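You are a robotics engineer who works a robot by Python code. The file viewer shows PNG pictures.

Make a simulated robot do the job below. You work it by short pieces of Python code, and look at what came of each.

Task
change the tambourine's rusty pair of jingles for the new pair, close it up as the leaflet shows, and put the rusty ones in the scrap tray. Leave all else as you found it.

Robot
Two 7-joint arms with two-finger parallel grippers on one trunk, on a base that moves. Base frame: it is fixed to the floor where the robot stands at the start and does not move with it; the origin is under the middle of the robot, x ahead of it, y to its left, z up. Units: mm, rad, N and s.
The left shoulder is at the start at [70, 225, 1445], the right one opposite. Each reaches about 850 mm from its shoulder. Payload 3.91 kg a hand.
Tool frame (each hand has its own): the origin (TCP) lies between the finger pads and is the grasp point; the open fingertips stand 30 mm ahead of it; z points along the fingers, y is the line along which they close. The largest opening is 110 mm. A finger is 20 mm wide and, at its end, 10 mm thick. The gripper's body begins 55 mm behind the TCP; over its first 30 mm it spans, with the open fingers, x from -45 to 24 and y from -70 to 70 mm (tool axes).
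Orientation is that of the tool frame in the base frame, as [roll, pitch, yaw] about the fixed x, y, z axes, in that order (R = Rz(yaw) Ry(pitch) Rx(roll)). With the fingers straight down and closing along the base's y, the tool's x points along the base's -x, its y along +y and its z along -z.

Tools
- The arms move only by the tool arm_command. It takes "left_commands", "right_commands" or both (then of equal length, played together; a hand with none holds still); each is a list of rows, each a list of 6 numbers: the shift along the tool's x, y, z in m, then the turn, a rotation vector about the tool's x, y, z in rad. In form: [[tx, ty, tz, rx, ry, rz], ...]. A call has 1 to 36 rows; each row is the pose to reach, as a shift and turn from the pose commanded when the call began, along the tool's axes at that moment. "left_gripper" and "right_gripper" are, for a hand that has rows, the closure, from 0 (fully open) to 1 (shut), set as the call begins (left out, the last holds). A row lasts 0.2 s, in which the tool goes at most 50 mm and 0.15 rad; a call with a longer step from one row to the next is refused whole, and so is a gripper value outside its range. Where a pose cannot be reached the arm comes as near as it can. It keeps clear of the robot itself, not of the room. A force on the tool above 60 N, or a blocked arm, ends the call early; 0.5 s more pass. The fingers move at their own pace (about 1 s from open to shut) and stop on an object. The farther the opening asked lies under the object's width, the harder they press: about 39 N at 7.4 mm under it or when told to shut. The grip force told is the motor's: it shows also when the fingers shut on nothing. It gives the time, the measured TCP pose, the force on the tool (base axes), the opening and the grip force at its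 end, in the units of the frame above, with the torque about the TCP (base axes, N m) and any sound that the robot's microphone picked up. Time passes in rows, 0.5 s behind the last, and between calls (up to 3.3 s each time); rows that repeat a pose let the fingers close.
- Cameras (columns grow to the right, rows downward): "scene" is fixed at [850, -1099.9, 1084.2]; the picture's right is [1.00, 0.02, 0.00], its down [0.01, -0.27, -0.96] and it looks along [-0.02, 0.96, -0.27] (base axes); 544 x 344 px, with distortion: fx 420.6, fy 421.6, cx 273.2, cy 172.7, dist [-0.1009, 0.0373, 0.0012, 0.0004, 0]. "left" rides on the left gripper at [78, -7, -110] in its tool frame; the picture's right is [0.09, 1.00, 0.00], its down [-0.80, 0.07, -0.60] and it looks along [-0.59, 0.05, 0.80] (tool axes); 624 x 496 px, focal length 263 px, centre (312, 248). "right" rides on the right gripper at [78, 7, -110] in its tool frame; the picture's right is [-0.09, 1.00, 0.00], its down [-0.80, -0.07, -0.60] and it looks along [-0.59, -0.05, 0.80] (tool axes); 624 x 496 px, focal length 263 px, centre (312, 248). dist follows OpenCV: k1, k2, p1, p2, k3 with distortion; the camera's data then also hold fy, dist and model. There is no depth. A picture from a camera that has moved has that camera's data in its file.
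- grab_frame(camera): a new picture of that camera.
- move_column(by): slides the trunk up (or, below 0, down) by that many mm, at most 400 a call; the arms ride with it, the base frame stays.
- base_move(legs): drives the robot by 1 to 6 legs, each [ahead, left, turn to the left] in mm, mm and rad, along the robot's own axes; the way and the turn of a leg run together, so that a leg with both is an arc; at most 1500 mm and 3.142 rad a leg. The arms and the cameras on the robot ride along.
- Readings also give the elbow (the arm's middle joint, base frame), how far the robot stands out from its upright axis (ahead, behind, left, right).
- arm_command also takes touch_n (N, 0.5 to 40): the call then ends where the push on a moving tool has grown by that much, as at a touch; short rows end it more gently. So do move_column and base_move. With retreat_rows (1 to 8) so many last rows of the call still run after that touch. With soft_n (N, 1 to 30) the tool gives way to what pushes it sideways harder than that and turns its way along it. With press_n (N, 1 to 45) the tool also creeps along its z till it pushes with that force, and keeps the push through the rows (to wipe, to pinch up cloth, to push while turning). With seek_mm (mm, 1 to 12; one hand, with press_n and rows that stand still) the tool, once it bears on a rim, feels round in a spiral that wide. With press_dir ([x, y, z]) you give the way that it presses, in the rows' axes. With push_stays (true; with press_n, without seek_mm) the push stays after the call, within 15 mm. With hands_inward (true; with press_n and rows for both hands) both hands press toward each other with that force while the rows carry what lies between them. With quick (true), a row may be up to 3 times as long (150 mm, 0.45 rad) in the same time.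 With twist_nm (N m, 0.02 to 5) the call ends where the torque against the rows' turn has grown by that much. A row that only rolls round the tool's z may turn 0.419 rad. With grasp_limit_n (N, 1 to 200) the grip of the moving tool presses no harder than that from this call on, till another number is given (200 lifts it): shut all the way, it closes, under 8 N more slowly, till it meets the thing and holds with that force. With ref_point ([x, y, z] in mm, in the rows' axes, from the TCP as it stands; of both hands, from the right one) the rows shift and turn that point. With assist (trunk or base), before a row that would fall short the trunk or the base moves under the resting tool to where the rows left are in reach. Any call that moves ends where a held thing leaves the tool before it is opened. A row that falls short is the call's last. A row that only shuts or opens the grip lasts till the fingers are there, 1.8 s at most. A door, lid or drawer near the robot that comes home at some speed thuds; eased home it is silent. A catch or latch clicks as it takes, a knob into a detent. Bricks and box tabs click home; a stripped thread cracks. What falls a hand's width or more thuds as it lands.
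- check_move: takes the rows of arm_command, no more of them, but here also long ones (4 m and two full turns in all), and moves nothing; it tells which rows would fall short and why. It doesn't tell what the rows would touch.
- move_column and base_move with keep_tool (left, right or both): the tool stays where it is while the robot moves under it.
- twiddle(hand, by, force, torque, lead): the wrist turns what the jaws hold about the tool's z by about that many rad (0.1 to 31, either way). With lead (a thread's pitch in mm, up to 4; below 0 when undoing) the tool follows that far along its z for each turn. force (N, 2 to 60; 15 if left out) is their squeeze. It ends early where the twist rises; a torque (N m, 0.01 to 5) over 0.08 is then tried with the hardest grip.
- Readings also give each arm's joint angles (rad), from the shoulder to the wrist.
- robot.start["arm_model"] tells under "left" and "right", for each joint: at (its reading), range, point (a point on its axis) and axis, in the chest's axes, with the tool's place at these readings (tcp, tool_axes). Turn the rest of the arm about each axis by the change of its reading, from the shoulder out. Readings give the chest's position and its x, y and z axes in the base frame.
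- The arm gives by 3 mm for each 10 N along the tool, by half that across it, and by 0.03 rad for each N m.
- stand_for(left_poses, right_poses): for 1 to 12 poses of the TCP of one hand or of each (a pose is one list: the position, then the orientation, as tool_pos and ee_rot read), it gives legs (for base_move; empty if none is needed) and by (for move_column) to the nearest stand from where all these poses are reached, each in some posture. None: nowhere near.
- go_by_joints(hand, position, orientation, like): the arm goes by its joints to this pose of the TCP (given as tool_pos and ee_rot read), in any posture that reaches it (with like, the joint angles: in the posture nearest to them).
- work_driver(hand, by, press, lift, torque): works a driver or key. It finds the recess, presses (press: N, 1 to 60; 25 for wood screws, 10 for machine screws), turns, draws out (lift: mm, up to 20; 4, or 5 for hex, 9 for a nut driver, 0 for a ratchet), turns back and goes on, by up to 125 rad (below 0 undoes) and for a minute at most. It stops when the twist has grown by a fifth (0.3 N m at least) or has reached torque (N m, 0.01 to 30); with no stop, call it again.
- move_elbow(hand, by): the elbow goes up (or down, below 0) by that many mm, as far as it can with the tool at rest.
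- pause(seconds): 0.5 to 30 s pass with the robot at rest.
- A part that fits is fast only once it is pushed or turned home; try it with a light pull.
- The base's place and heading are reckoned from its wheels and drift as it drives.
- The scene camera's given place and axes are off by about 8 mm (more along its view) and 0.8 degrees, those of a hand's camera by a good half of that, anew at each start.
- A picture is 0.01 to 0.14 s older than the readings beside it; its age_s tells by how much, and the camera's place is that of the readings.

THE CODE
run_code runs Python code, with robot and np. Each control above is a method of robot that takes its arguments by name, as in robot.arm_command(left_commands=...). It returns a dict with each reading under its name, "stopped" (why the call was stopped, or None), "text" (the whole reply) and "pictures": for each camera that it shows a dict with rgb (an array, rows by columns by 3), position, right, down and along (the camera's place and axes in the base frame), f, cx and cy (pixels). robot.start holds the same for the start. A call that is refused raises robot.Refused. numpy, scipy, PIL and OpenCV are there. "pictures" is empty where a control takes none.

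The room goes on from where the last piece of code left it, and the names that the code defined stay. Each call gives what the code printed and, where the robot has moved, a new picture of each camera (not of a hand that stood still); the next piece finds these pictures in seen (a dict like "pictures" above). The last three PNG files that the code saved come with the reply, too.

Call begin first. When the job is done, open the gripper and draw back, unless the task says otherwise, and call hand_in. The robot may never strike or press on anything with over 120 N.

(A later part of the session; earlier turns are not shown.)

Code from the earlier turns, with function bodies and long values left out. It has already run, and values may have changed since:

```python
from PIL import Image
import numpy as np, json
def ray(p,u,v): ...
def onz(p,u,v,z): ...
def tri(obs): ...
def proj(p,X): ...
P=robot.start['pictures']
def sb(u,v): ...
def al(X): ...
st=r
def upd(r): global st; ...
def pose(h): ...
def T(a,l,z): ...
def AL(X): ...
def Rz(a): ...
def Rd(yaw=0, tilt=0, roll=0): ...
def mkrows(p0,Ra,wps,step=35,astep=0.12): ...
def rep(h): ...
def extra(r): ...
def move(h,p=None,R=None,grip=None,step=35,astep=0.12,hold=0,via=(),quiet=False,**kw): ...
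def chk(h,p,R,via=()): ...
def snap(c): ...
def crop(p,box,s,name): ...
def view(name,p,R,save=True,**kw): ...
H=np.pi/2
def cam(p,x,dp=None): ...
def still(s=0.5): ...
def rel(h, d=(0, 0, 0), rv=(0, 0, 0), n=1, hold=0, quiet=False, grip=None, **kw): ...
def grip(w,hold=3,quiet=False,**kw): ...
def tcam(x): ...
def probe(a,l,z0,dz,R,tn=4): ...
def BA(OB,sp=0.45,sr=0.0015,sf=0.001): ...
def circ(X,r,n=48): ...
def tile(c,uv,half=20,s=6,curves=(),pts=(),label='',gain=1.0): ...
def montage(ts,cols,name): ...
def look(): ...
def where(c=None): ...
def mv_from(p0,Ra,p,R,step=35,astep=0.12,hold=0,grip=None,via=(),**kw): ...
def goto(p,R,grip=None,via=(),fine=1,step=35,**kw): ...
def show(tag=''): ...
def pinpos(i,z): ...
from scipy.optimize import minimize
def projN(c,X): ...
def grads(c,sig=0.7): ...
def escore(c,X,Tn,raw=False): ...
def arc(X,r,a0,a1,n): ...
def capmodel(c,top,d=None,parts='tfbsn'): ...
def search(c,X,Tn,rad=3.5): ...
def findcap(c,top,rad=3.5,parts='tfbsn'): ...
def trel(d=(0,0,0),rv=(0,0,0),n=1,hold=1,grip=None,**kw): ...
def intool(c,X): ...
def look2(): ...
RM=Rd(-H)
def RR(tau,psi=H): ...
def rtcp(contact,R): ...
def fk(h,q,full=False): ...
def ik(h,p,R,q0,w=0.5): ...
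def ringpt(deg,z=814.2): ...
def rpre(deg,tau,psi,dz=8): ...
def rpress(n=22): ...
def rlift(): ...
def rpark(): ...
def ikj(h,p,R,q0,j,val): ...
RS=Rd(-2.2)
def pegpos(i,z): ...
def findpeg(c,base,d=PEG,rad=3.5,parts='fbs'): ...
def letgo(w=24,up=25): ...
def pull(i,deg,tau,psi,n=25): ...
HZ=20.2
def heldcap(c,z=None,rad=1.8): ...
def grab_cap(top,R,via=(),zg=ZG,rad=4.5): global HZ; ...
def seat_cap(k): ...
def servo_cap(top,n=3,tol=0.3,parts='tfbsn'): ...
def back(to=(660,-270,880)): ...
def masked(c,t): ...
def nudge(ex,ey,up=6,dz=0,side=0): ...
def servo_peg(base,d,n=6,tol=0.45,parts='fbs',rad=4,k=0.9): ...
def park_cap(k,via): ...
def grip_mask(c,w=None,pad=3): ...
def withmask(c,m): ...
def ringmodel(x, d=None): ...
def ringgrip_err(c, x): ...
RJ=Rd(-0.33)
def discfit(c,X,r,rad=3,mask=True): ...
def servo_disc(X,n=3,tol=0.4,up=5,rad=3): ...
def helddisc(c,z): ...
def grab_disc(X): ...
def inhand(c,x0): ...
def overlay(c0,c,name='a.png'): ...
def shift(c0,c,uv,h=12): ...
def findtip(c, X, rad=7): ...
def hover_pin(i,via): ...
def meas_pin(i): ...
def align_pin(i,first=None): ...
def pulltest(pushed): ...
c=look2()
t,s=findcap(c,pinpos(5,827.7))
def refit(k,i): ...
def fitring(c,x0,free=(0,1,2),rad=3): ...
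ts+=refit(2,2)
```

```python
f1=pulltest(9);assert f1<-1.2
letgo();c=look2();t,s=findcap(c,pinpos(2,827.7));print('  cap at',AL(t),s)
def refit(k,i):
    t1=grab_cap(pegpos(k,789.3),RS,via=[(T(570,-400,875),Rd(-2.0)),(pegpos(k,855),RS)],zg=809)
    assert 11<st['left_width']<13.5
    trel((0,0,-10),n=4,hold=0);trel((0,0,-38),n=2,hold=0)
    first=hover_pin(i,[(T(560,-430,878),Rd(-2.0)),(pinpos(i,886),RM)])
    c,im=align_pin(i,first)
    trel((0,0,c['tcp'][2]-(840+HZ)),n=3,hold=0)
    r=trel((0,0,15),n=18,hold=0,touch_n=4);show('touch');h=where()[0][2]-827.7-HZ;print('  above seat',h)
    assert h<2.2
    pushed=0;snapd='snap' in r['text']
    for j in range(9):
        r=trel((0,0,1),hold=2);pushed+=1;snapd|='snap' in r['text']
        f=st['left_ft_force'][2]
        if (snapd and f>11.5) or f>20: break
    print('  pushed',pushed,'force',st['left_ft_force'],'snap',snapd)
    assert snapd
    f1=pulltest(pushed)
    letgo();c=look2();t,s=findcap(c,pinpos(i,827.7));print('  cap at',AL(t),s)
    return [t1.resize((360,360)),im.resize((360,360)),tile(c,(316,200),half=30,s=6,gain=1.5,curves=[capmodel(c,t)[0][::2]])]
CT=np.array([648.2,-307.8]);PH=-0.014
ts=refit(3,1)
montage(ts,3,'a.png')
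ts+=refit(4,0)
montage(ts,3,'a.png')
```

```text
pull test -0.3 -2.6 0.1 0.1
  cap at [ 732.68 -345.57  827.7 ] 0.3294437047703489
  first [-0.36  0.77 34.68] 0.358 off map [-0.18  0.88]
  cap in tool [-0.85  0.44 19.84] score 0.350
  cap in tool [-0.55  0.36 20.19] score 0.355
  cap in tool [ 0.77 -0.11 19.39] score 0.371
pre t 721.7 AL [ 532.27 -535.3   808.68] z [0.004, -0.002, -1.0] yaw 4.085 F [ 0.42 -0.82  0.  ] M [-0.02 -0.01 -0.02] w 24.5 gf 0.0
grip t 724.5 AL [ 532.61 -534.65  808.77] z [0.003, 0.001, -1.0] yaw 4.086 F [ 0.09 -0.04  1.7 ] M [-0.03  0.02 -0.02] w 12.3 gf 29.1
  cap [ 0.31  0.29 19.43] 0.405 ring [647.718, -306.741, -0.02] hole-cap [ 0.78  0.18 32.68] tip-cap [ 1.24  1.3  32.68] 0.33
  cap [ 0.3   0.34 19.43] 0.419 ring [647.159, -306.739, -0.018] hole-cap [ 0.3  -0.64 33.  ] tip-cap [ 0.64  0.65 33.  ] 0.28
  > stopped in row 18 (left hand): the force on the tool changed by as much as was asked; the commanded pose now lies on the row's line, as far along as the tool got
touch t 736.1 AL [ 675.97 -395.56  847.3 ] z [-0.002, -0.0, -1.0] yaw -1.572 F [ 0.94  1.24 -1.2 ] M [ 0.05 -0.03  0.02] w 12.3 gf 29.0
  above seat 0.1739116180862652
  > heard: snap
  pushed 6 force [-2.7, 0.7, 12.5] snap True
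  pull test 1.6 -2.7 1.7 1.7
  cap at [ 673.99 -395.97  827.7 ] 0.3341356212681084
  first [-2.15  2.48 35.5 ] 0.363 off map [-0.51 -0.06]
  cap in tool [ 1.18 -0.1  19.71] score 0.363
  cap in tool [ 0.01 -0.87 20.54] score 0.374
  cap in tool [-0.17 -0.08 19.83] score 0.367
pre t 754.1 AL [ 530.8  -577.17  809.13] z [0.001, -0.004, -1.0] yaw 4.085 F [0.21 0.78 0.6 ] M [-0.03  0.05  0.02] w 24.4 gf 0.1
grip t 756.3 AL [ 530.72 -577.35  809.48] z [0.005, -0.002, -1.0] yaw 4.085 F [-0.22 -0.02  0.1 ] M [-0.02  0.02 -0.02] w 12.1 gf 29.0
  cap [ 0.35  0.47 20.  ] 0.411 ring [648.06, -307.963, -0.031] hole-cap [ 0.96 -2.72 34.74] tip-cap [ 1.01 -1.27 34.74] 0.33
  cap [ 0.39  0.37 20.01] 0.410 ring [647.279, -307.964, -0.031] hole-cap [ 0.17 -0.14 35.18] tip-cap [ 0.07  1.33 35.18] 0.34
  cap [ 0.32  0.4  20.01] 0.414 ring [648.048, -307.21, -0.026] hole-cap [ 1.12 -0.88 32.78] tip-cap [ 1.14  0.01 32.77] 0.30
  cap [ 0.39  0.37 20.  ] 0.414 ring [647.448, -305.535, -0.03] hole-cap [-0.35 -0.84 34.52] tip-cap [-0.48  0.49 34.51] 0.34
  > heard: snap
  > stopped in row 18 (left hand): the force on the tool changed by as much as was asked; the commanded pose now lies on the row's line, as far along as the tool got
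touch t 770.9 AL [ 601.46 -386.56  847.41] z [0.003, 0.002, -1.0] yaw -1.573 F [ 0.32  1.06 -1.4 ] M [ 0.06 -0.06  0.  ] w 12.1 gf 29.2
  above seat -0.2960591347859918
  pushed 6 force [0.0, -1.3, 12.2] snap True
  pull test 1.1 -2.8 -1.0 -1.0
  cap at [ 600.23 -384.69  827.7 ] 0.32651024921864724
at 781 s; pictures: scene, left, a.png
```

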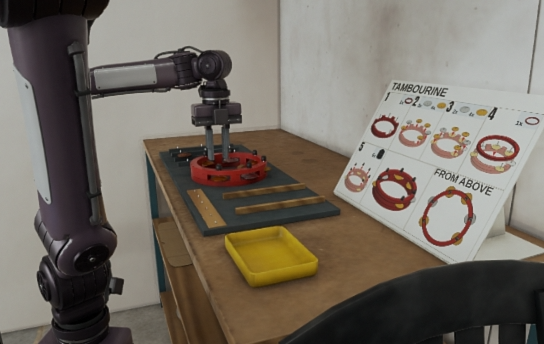

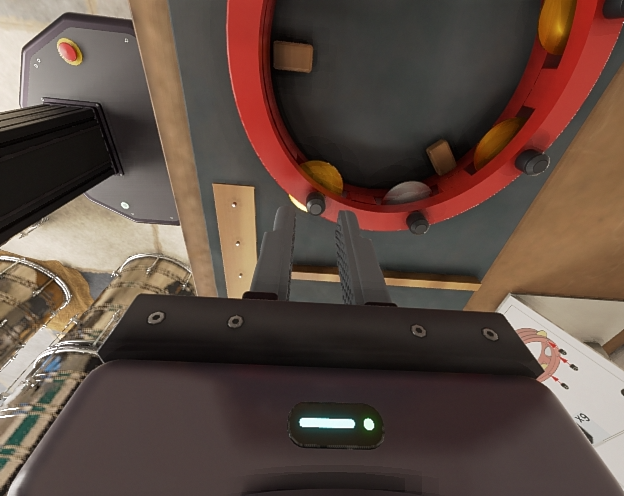

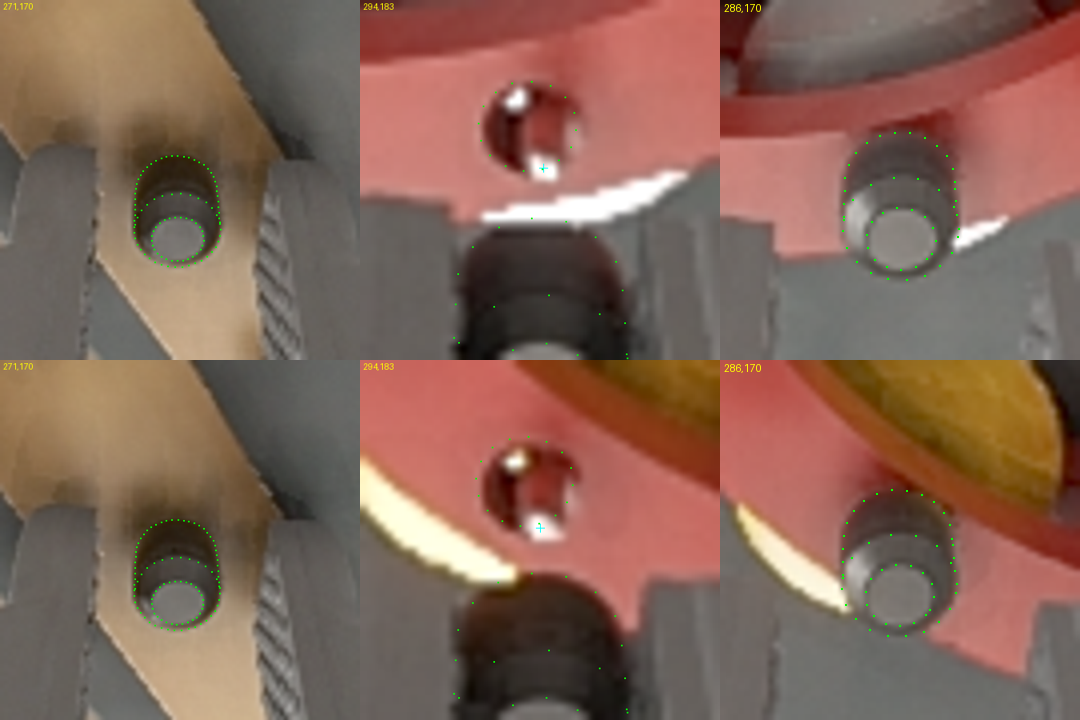

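```python
goto(T(655,-150,850),Rd(-H,0.5),via=[(T(620,-330,885),RM),(T(650,-200,885),RM)],fine=0,grip=110);still()
c=look2();cF=c
tile(c,proj(c,ringpt(90,800)),half=95,s=6,gain=1.4).rotate(180).save('b.png')
RU=T(569,-94.4,792.2)
goto(RU+[0,0,65],RJ,via=[(T(660,-150,872),RM),(T(660,-130,865),RJ)],fine=0,grip=54);still()
hz,ts=grab_disc(RU)
montage(ts,2,'a.png')
```

```text
disc in tool [-1.84  3.26 65.09] score 0.294 at [568.89 -93.49 792.2 ]
  disc in tool [ 0.45 -0.17 65.42] score 0.297 at [570.   -92.22 792.2 ]
 t 794.5 AL [570.29 -92.   817.74] z [-0.001, -0.003, -1.0] yaw -0.336 F [ 0.11 -0.26 -0.2 ] M [-0.02 -0.02  0.  ] w 54.0 gf 0.0
  disc in tool [ 0.61 -0.49 25.54] score 0.285 at [568.95 -92.27 792.2 ]
  disc in tool [ 0.29 -0.58 24.85] score 0.290 at [567.98 -93.06 792.2 ]
  disc in tool [ 0.19  0.05 25.16] score 0.288 at [569.01 -92.67 792.2 ]
grip t 801.0 AL [569.29 -91.66 816.55] z [0.0, -0.004, -1.0] yaw -0.335 F [ 0.35  0.07 -0.4 ] M [0.   0.01 0.02] w 41.0 gf 11.1
held [-0.02  0.45 24.76] 0.2785377429866535
at 804 s; pictures: scene, left, b.png, a.png
```

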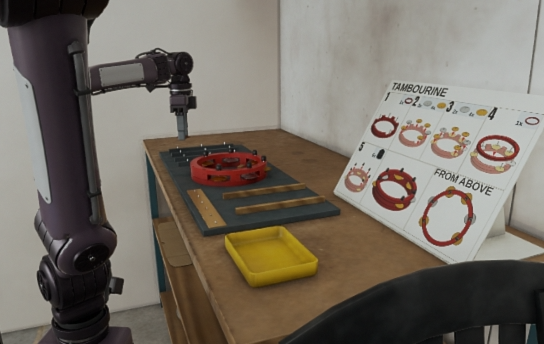

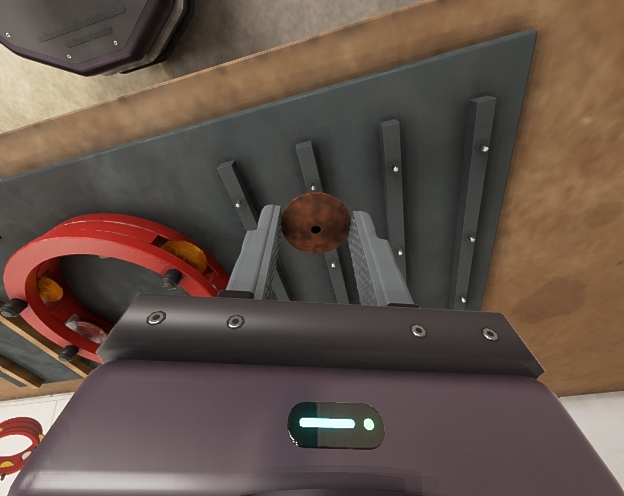

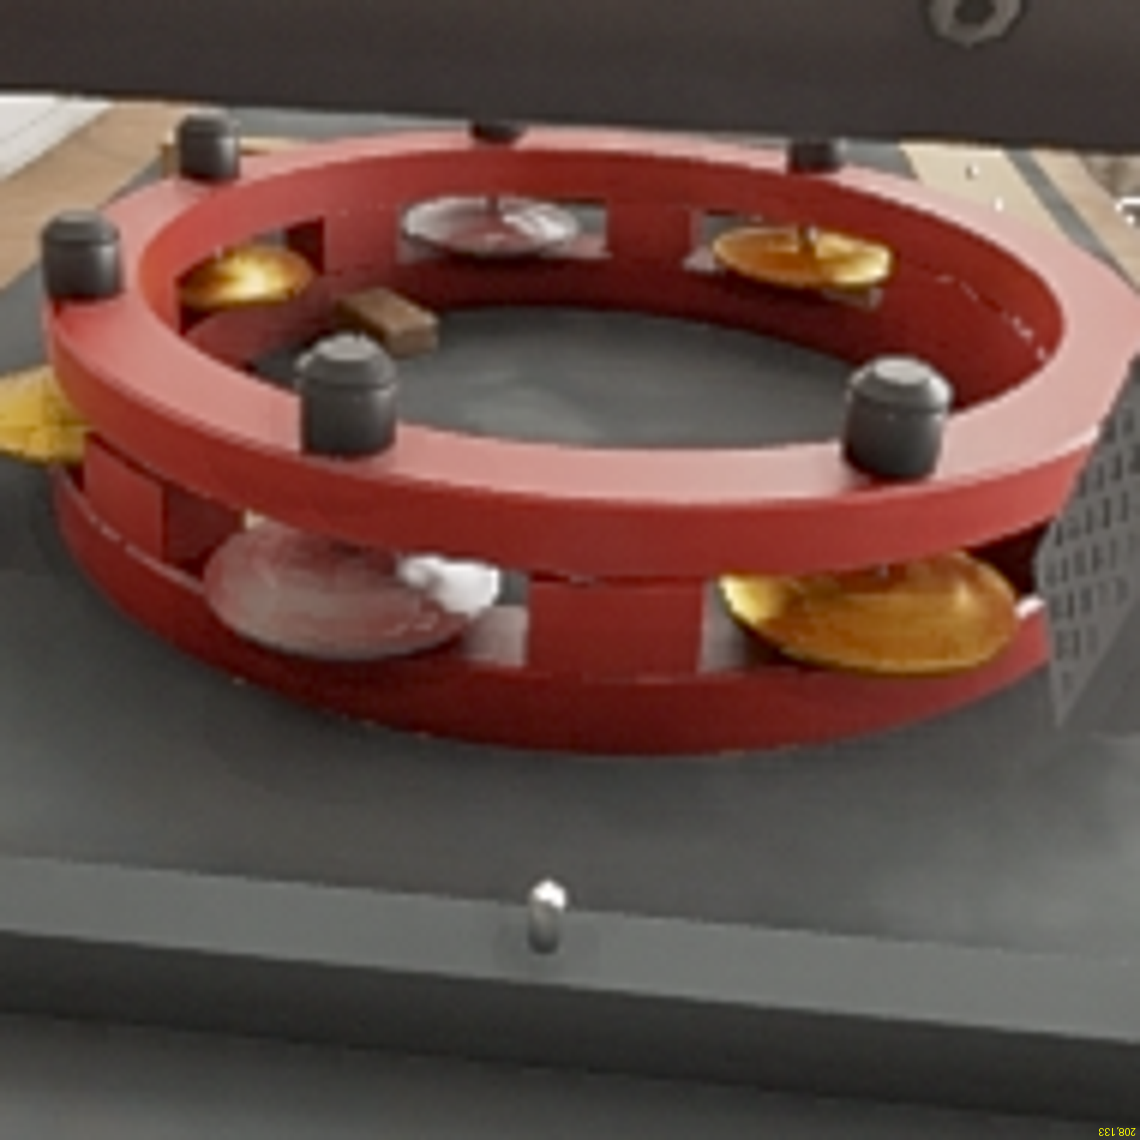

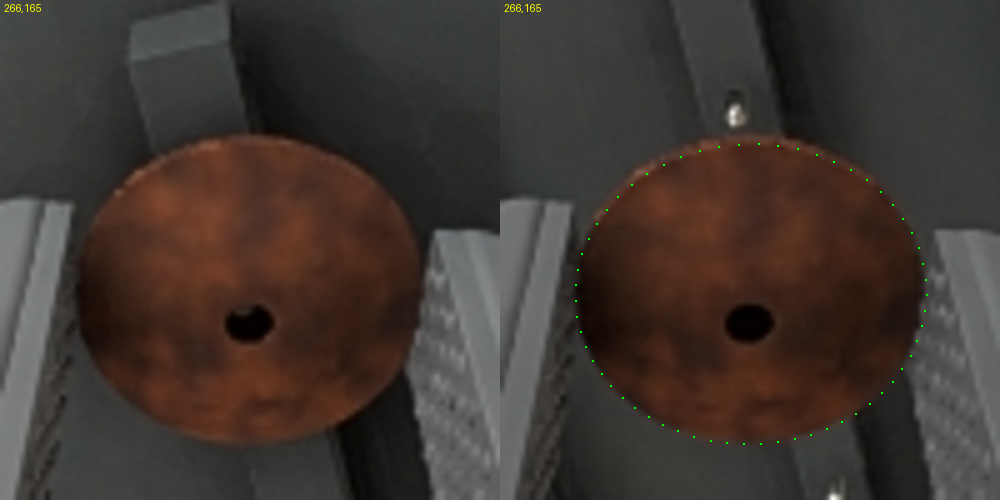

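```python
goto(T(620,-450,878),RM,via=[(T(660,-160,872),RJ),(T(665,-250,878),Rd(-1.1))],fine=0,step=25)
r=upd(robot.base_move(legs=[[0,0,-0.55]]));extra(r);print(st['robot x, y, heading'],st['stopped']);show()
c=look2();print(intool(c,helddisc(c,hz)[0]))
```

```text
[333.7, -432.3, -0.169] None
 t 810.6 AL [ 593.42 -708.86  877.33] z [0.0, 0.004, -1.0] yaw 4.176 F [-0.69  0.17  0.7 ] M [0.01 0.01 0.02] w 41.0 gf 11.1
[ 0.4   0.29 24.76]
at 811 s; pictures: scene, right, left
```

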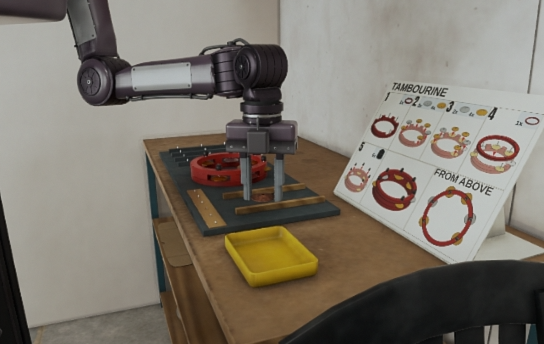

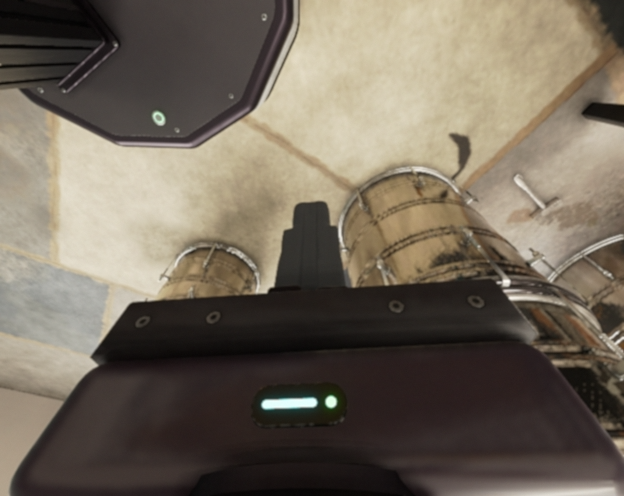

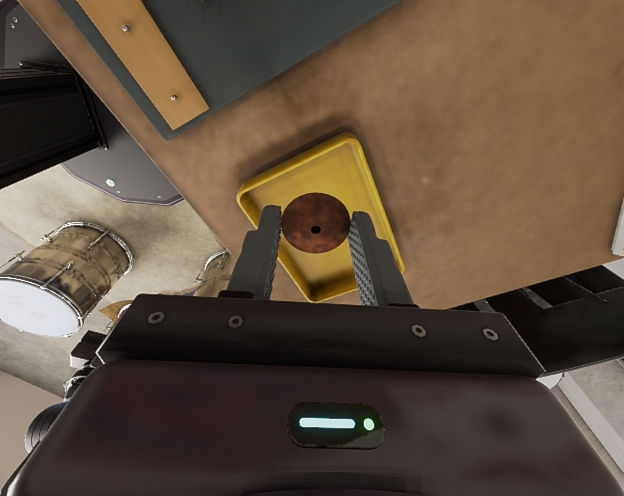

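```python
cs=np.array([AL(onz(c,u,v,787)) for u,v in [(236,193),(354,130),(405,270),(312,303)]]);print(cs,cs.mean(0))
mid=cs.mean(0);Rt=pose('left')[1];Rt=Rd(4.176)
chk('left',T(mid[0],mid[1],790),Rt,via=[(T(mid[0],mid[1],870),Rt)])
```

```text
[[ 531.37 -688.09  787.  ]
 [ 635.35 -685.06  787.  ]
 [ 635.23 -831.47  787.  ]
 [ 529.65 -834.2   787.  ]] [ 582.9  -759.71  787.  ]
every row is in reach
at 811 s; pictures: scene
```

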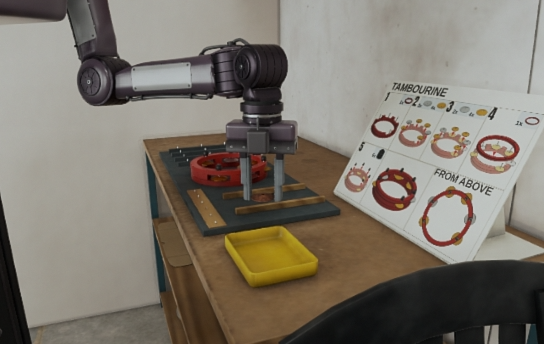

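```python
goto(T(mid[0],mid[1],830),Rt,via=[(T(mid[0],mid[1],870),Rt)],fine=0,step=25);show()
trel((0,0,22),n=8,hold=0,touch_n=3);show()
if st['stopped'] is None:
    trel((0,0,22),n=22,hold=0,touch_n=3);show('down')
assert st['stopped'] is not None
trel((0,0,-1),hold=1)
trel(hold=5,grip=52);trel((0,0,-75),n=6);still();show()
c=look2();tile(c,(316,185),half=90,s=5,gain=1.3).save('a.png')
```

```text
t 812.0 AL [ 583.2  -760.42  830.53] z [0.001, 0.005, -1.0] yaw 4.176 F [ 1.09 -0.23  0.8 ] M [-0.01 -0.02  0.02] w 41.0 gf 11.0
 t 814.2 AL [ 582.01 -758.7   808.74] z [0.001, 0.004, -1.0] yaw 4.175 F [ 0.32 -0.02  0.4 ] M [-0.01 -0.02 -0.03] w 41.0 gf 11.3
  > stopped in row 17 (left hand): the force on the tool changed by as much as was asked; the commanded pose now lies on the row's line, as far along as the tool got
down t 818.0 AL [ 582.04 -760.19  795.31] z [-0.0, 0.003, -1.0] yaw 4.175 F [-0.57  0.45  0.  ] M [-0.   -0.01  0.  ] w 41.0 gf 11.2
 t 822.8 AL [ 581.65 -759.53  871.3 ] z [-0.003, -0.002, -1.0] yaw 4.174 F [ 0.53 -0.54 -0.1 ] M [ 0.01 -0.02  0.  ] w 52.3 gf 0.1
at 823 s; pictures: scene, left, a.png
```

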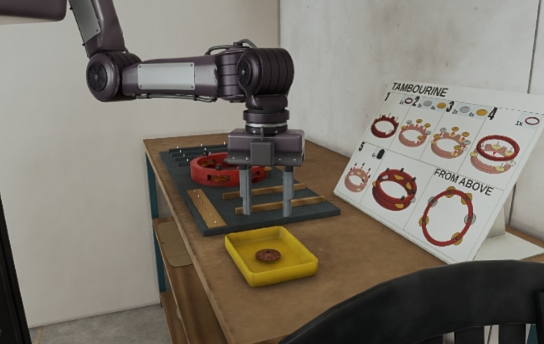

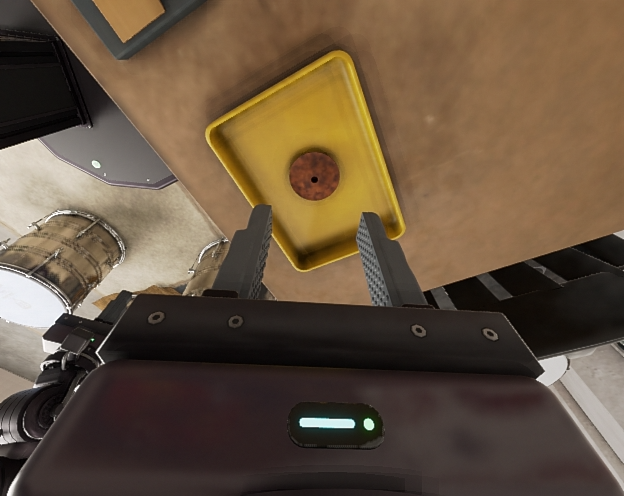

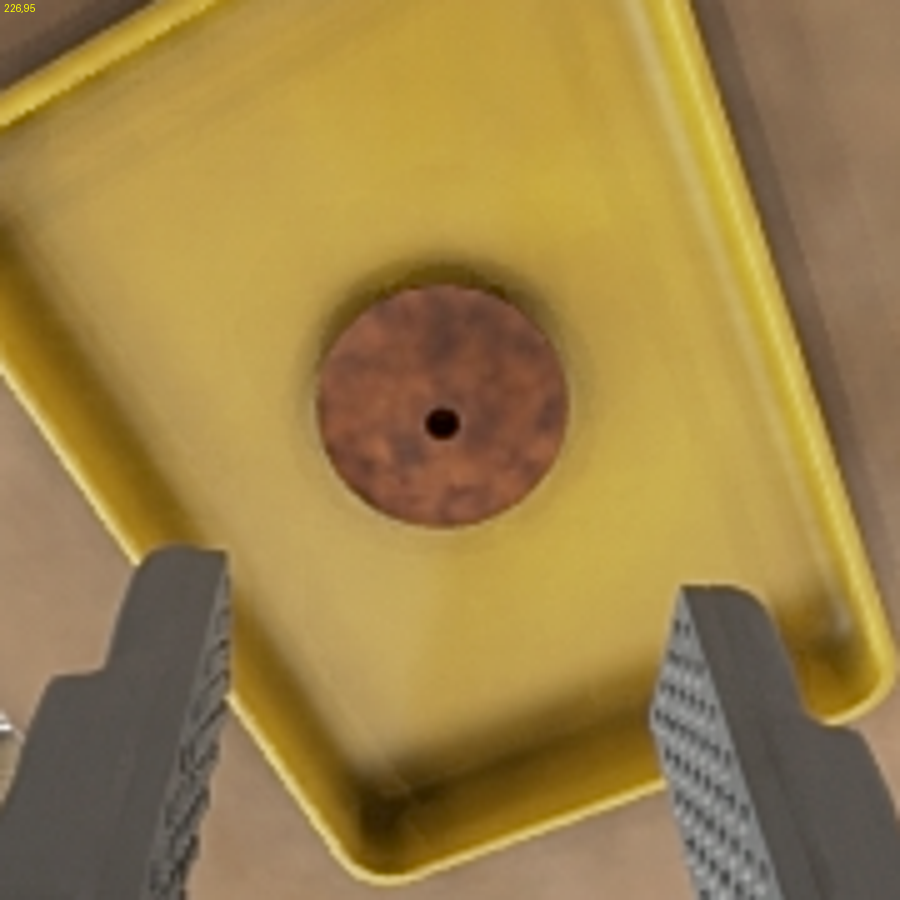

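```python
goto(T(590,-715,885),Rt,grip=110,fine=0)
r=upd(robot.arm_command(right_commands=[[0]*6]*5,right_gripper=0.0))
r=upd(robot.move_column(by=60));extra(r)
r=upd(robot.base_move(legs=[[0,0,0.55]]));extra(r);show()
goto(T(650,-310,930),Rd(-H,-0.15),fine=0);still();show()
c=look2();crop(c,(120,0,520,300),3,'a.png')
trel((0,0,-30),n=2)
r=upd(robot.base_move(legs=[[-200,0,0]]));extra(r);show();print(st['right_width'])
a=P['scene']['rgb'];b=snap('scene')['rgb']
Image.fromarray(np.hstack([a[120:300,140:350],b[120:300,140:350]])).resize((1680,720),Image.LANCZOS).save('b.png')
```

```text
t 829.8 AL [ 620.91 -455.54  944.69] z [0.006, 0.007, -1.0] yaw -1.562 F [ 0.34 -1.01  0.2 ] M [ 0.03 -0.03 -0.02] w 109.4 gf 0.0
 t 832.1 AL [ 649.29 -307.68  930.02] z [-0.003, 0.149, -0.989] yaw -1.570 F [ 0.63 -0.58 -0.1 ] M [-0.01 -0.01 -0.01] w 109.4 gf 0.0
 t 835.5 AL [ 449.08 -311.59  959.  ] z [-0.002, 0.149, -0.989] yaw -1.571 F [ 1.13 -0.14 -0.2 ] M [-0.02  0.01  0.02] w 109.4 gf 0.0
110.1
at 836 s; pictures: scene, right, left, a.png, b.png
```

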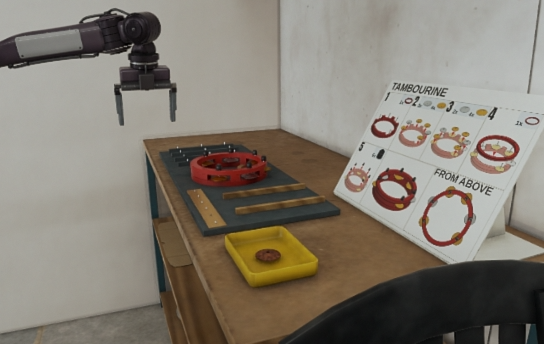

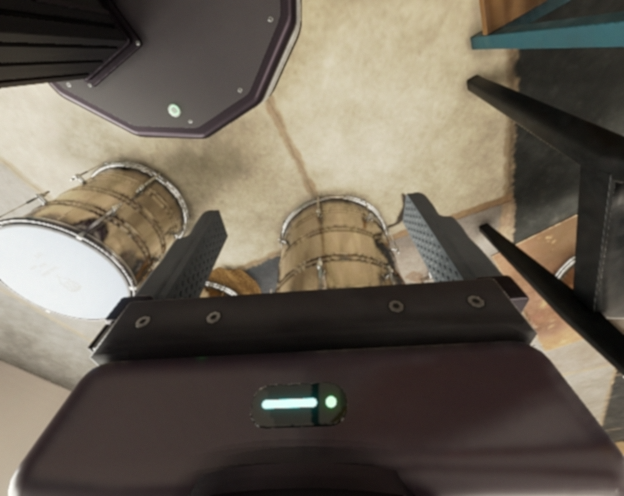

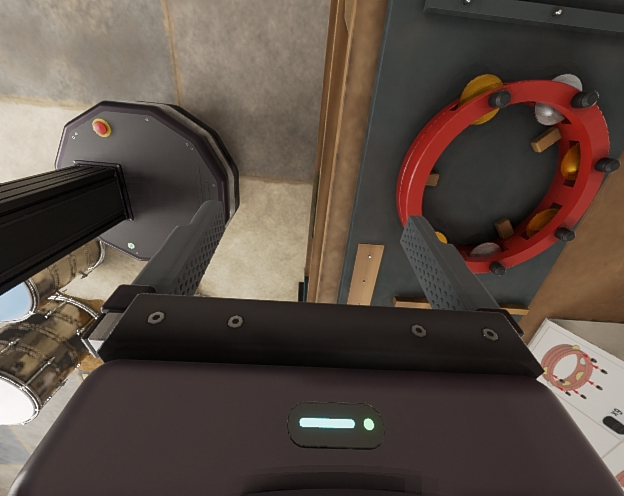

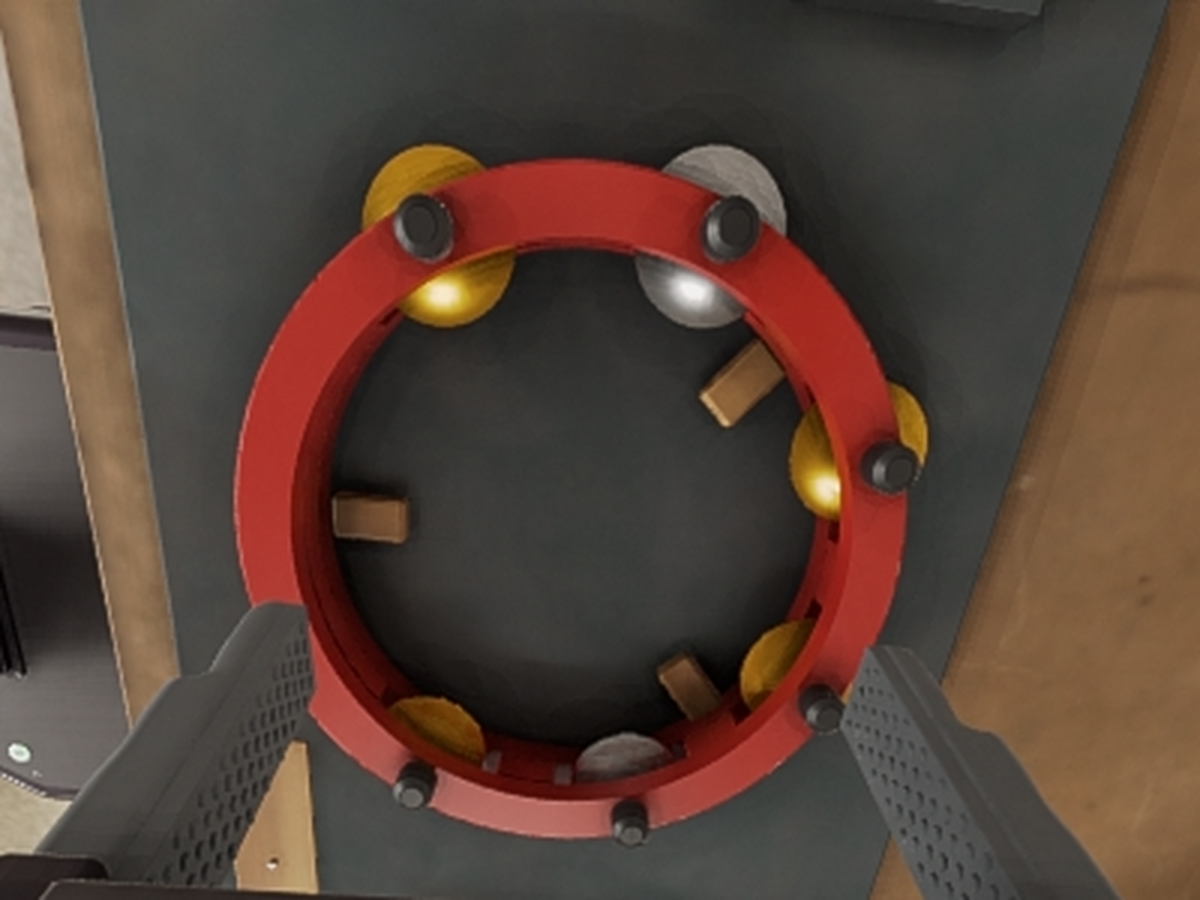

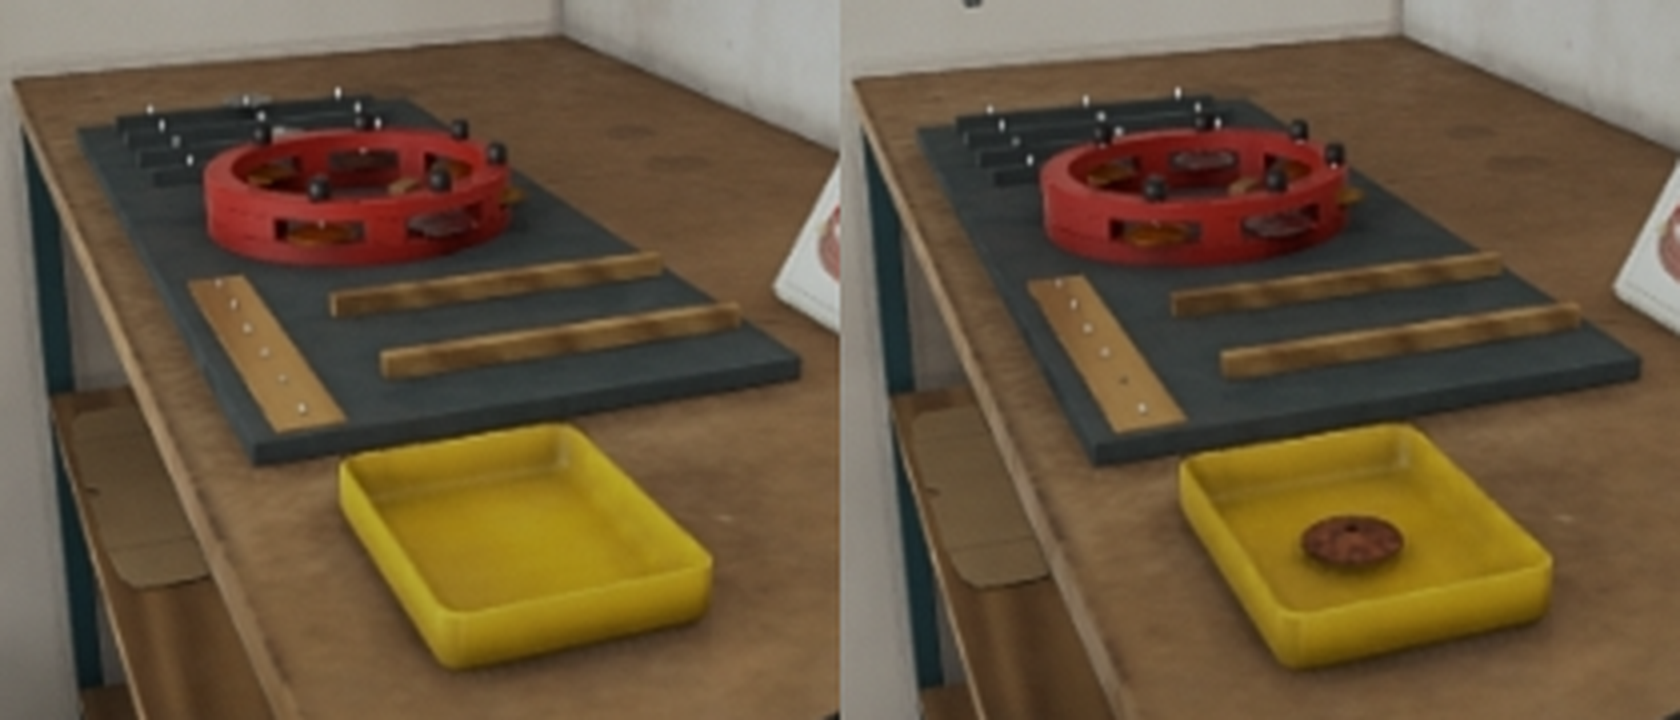

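Request:
hand_in()

```text
Handed in.
```

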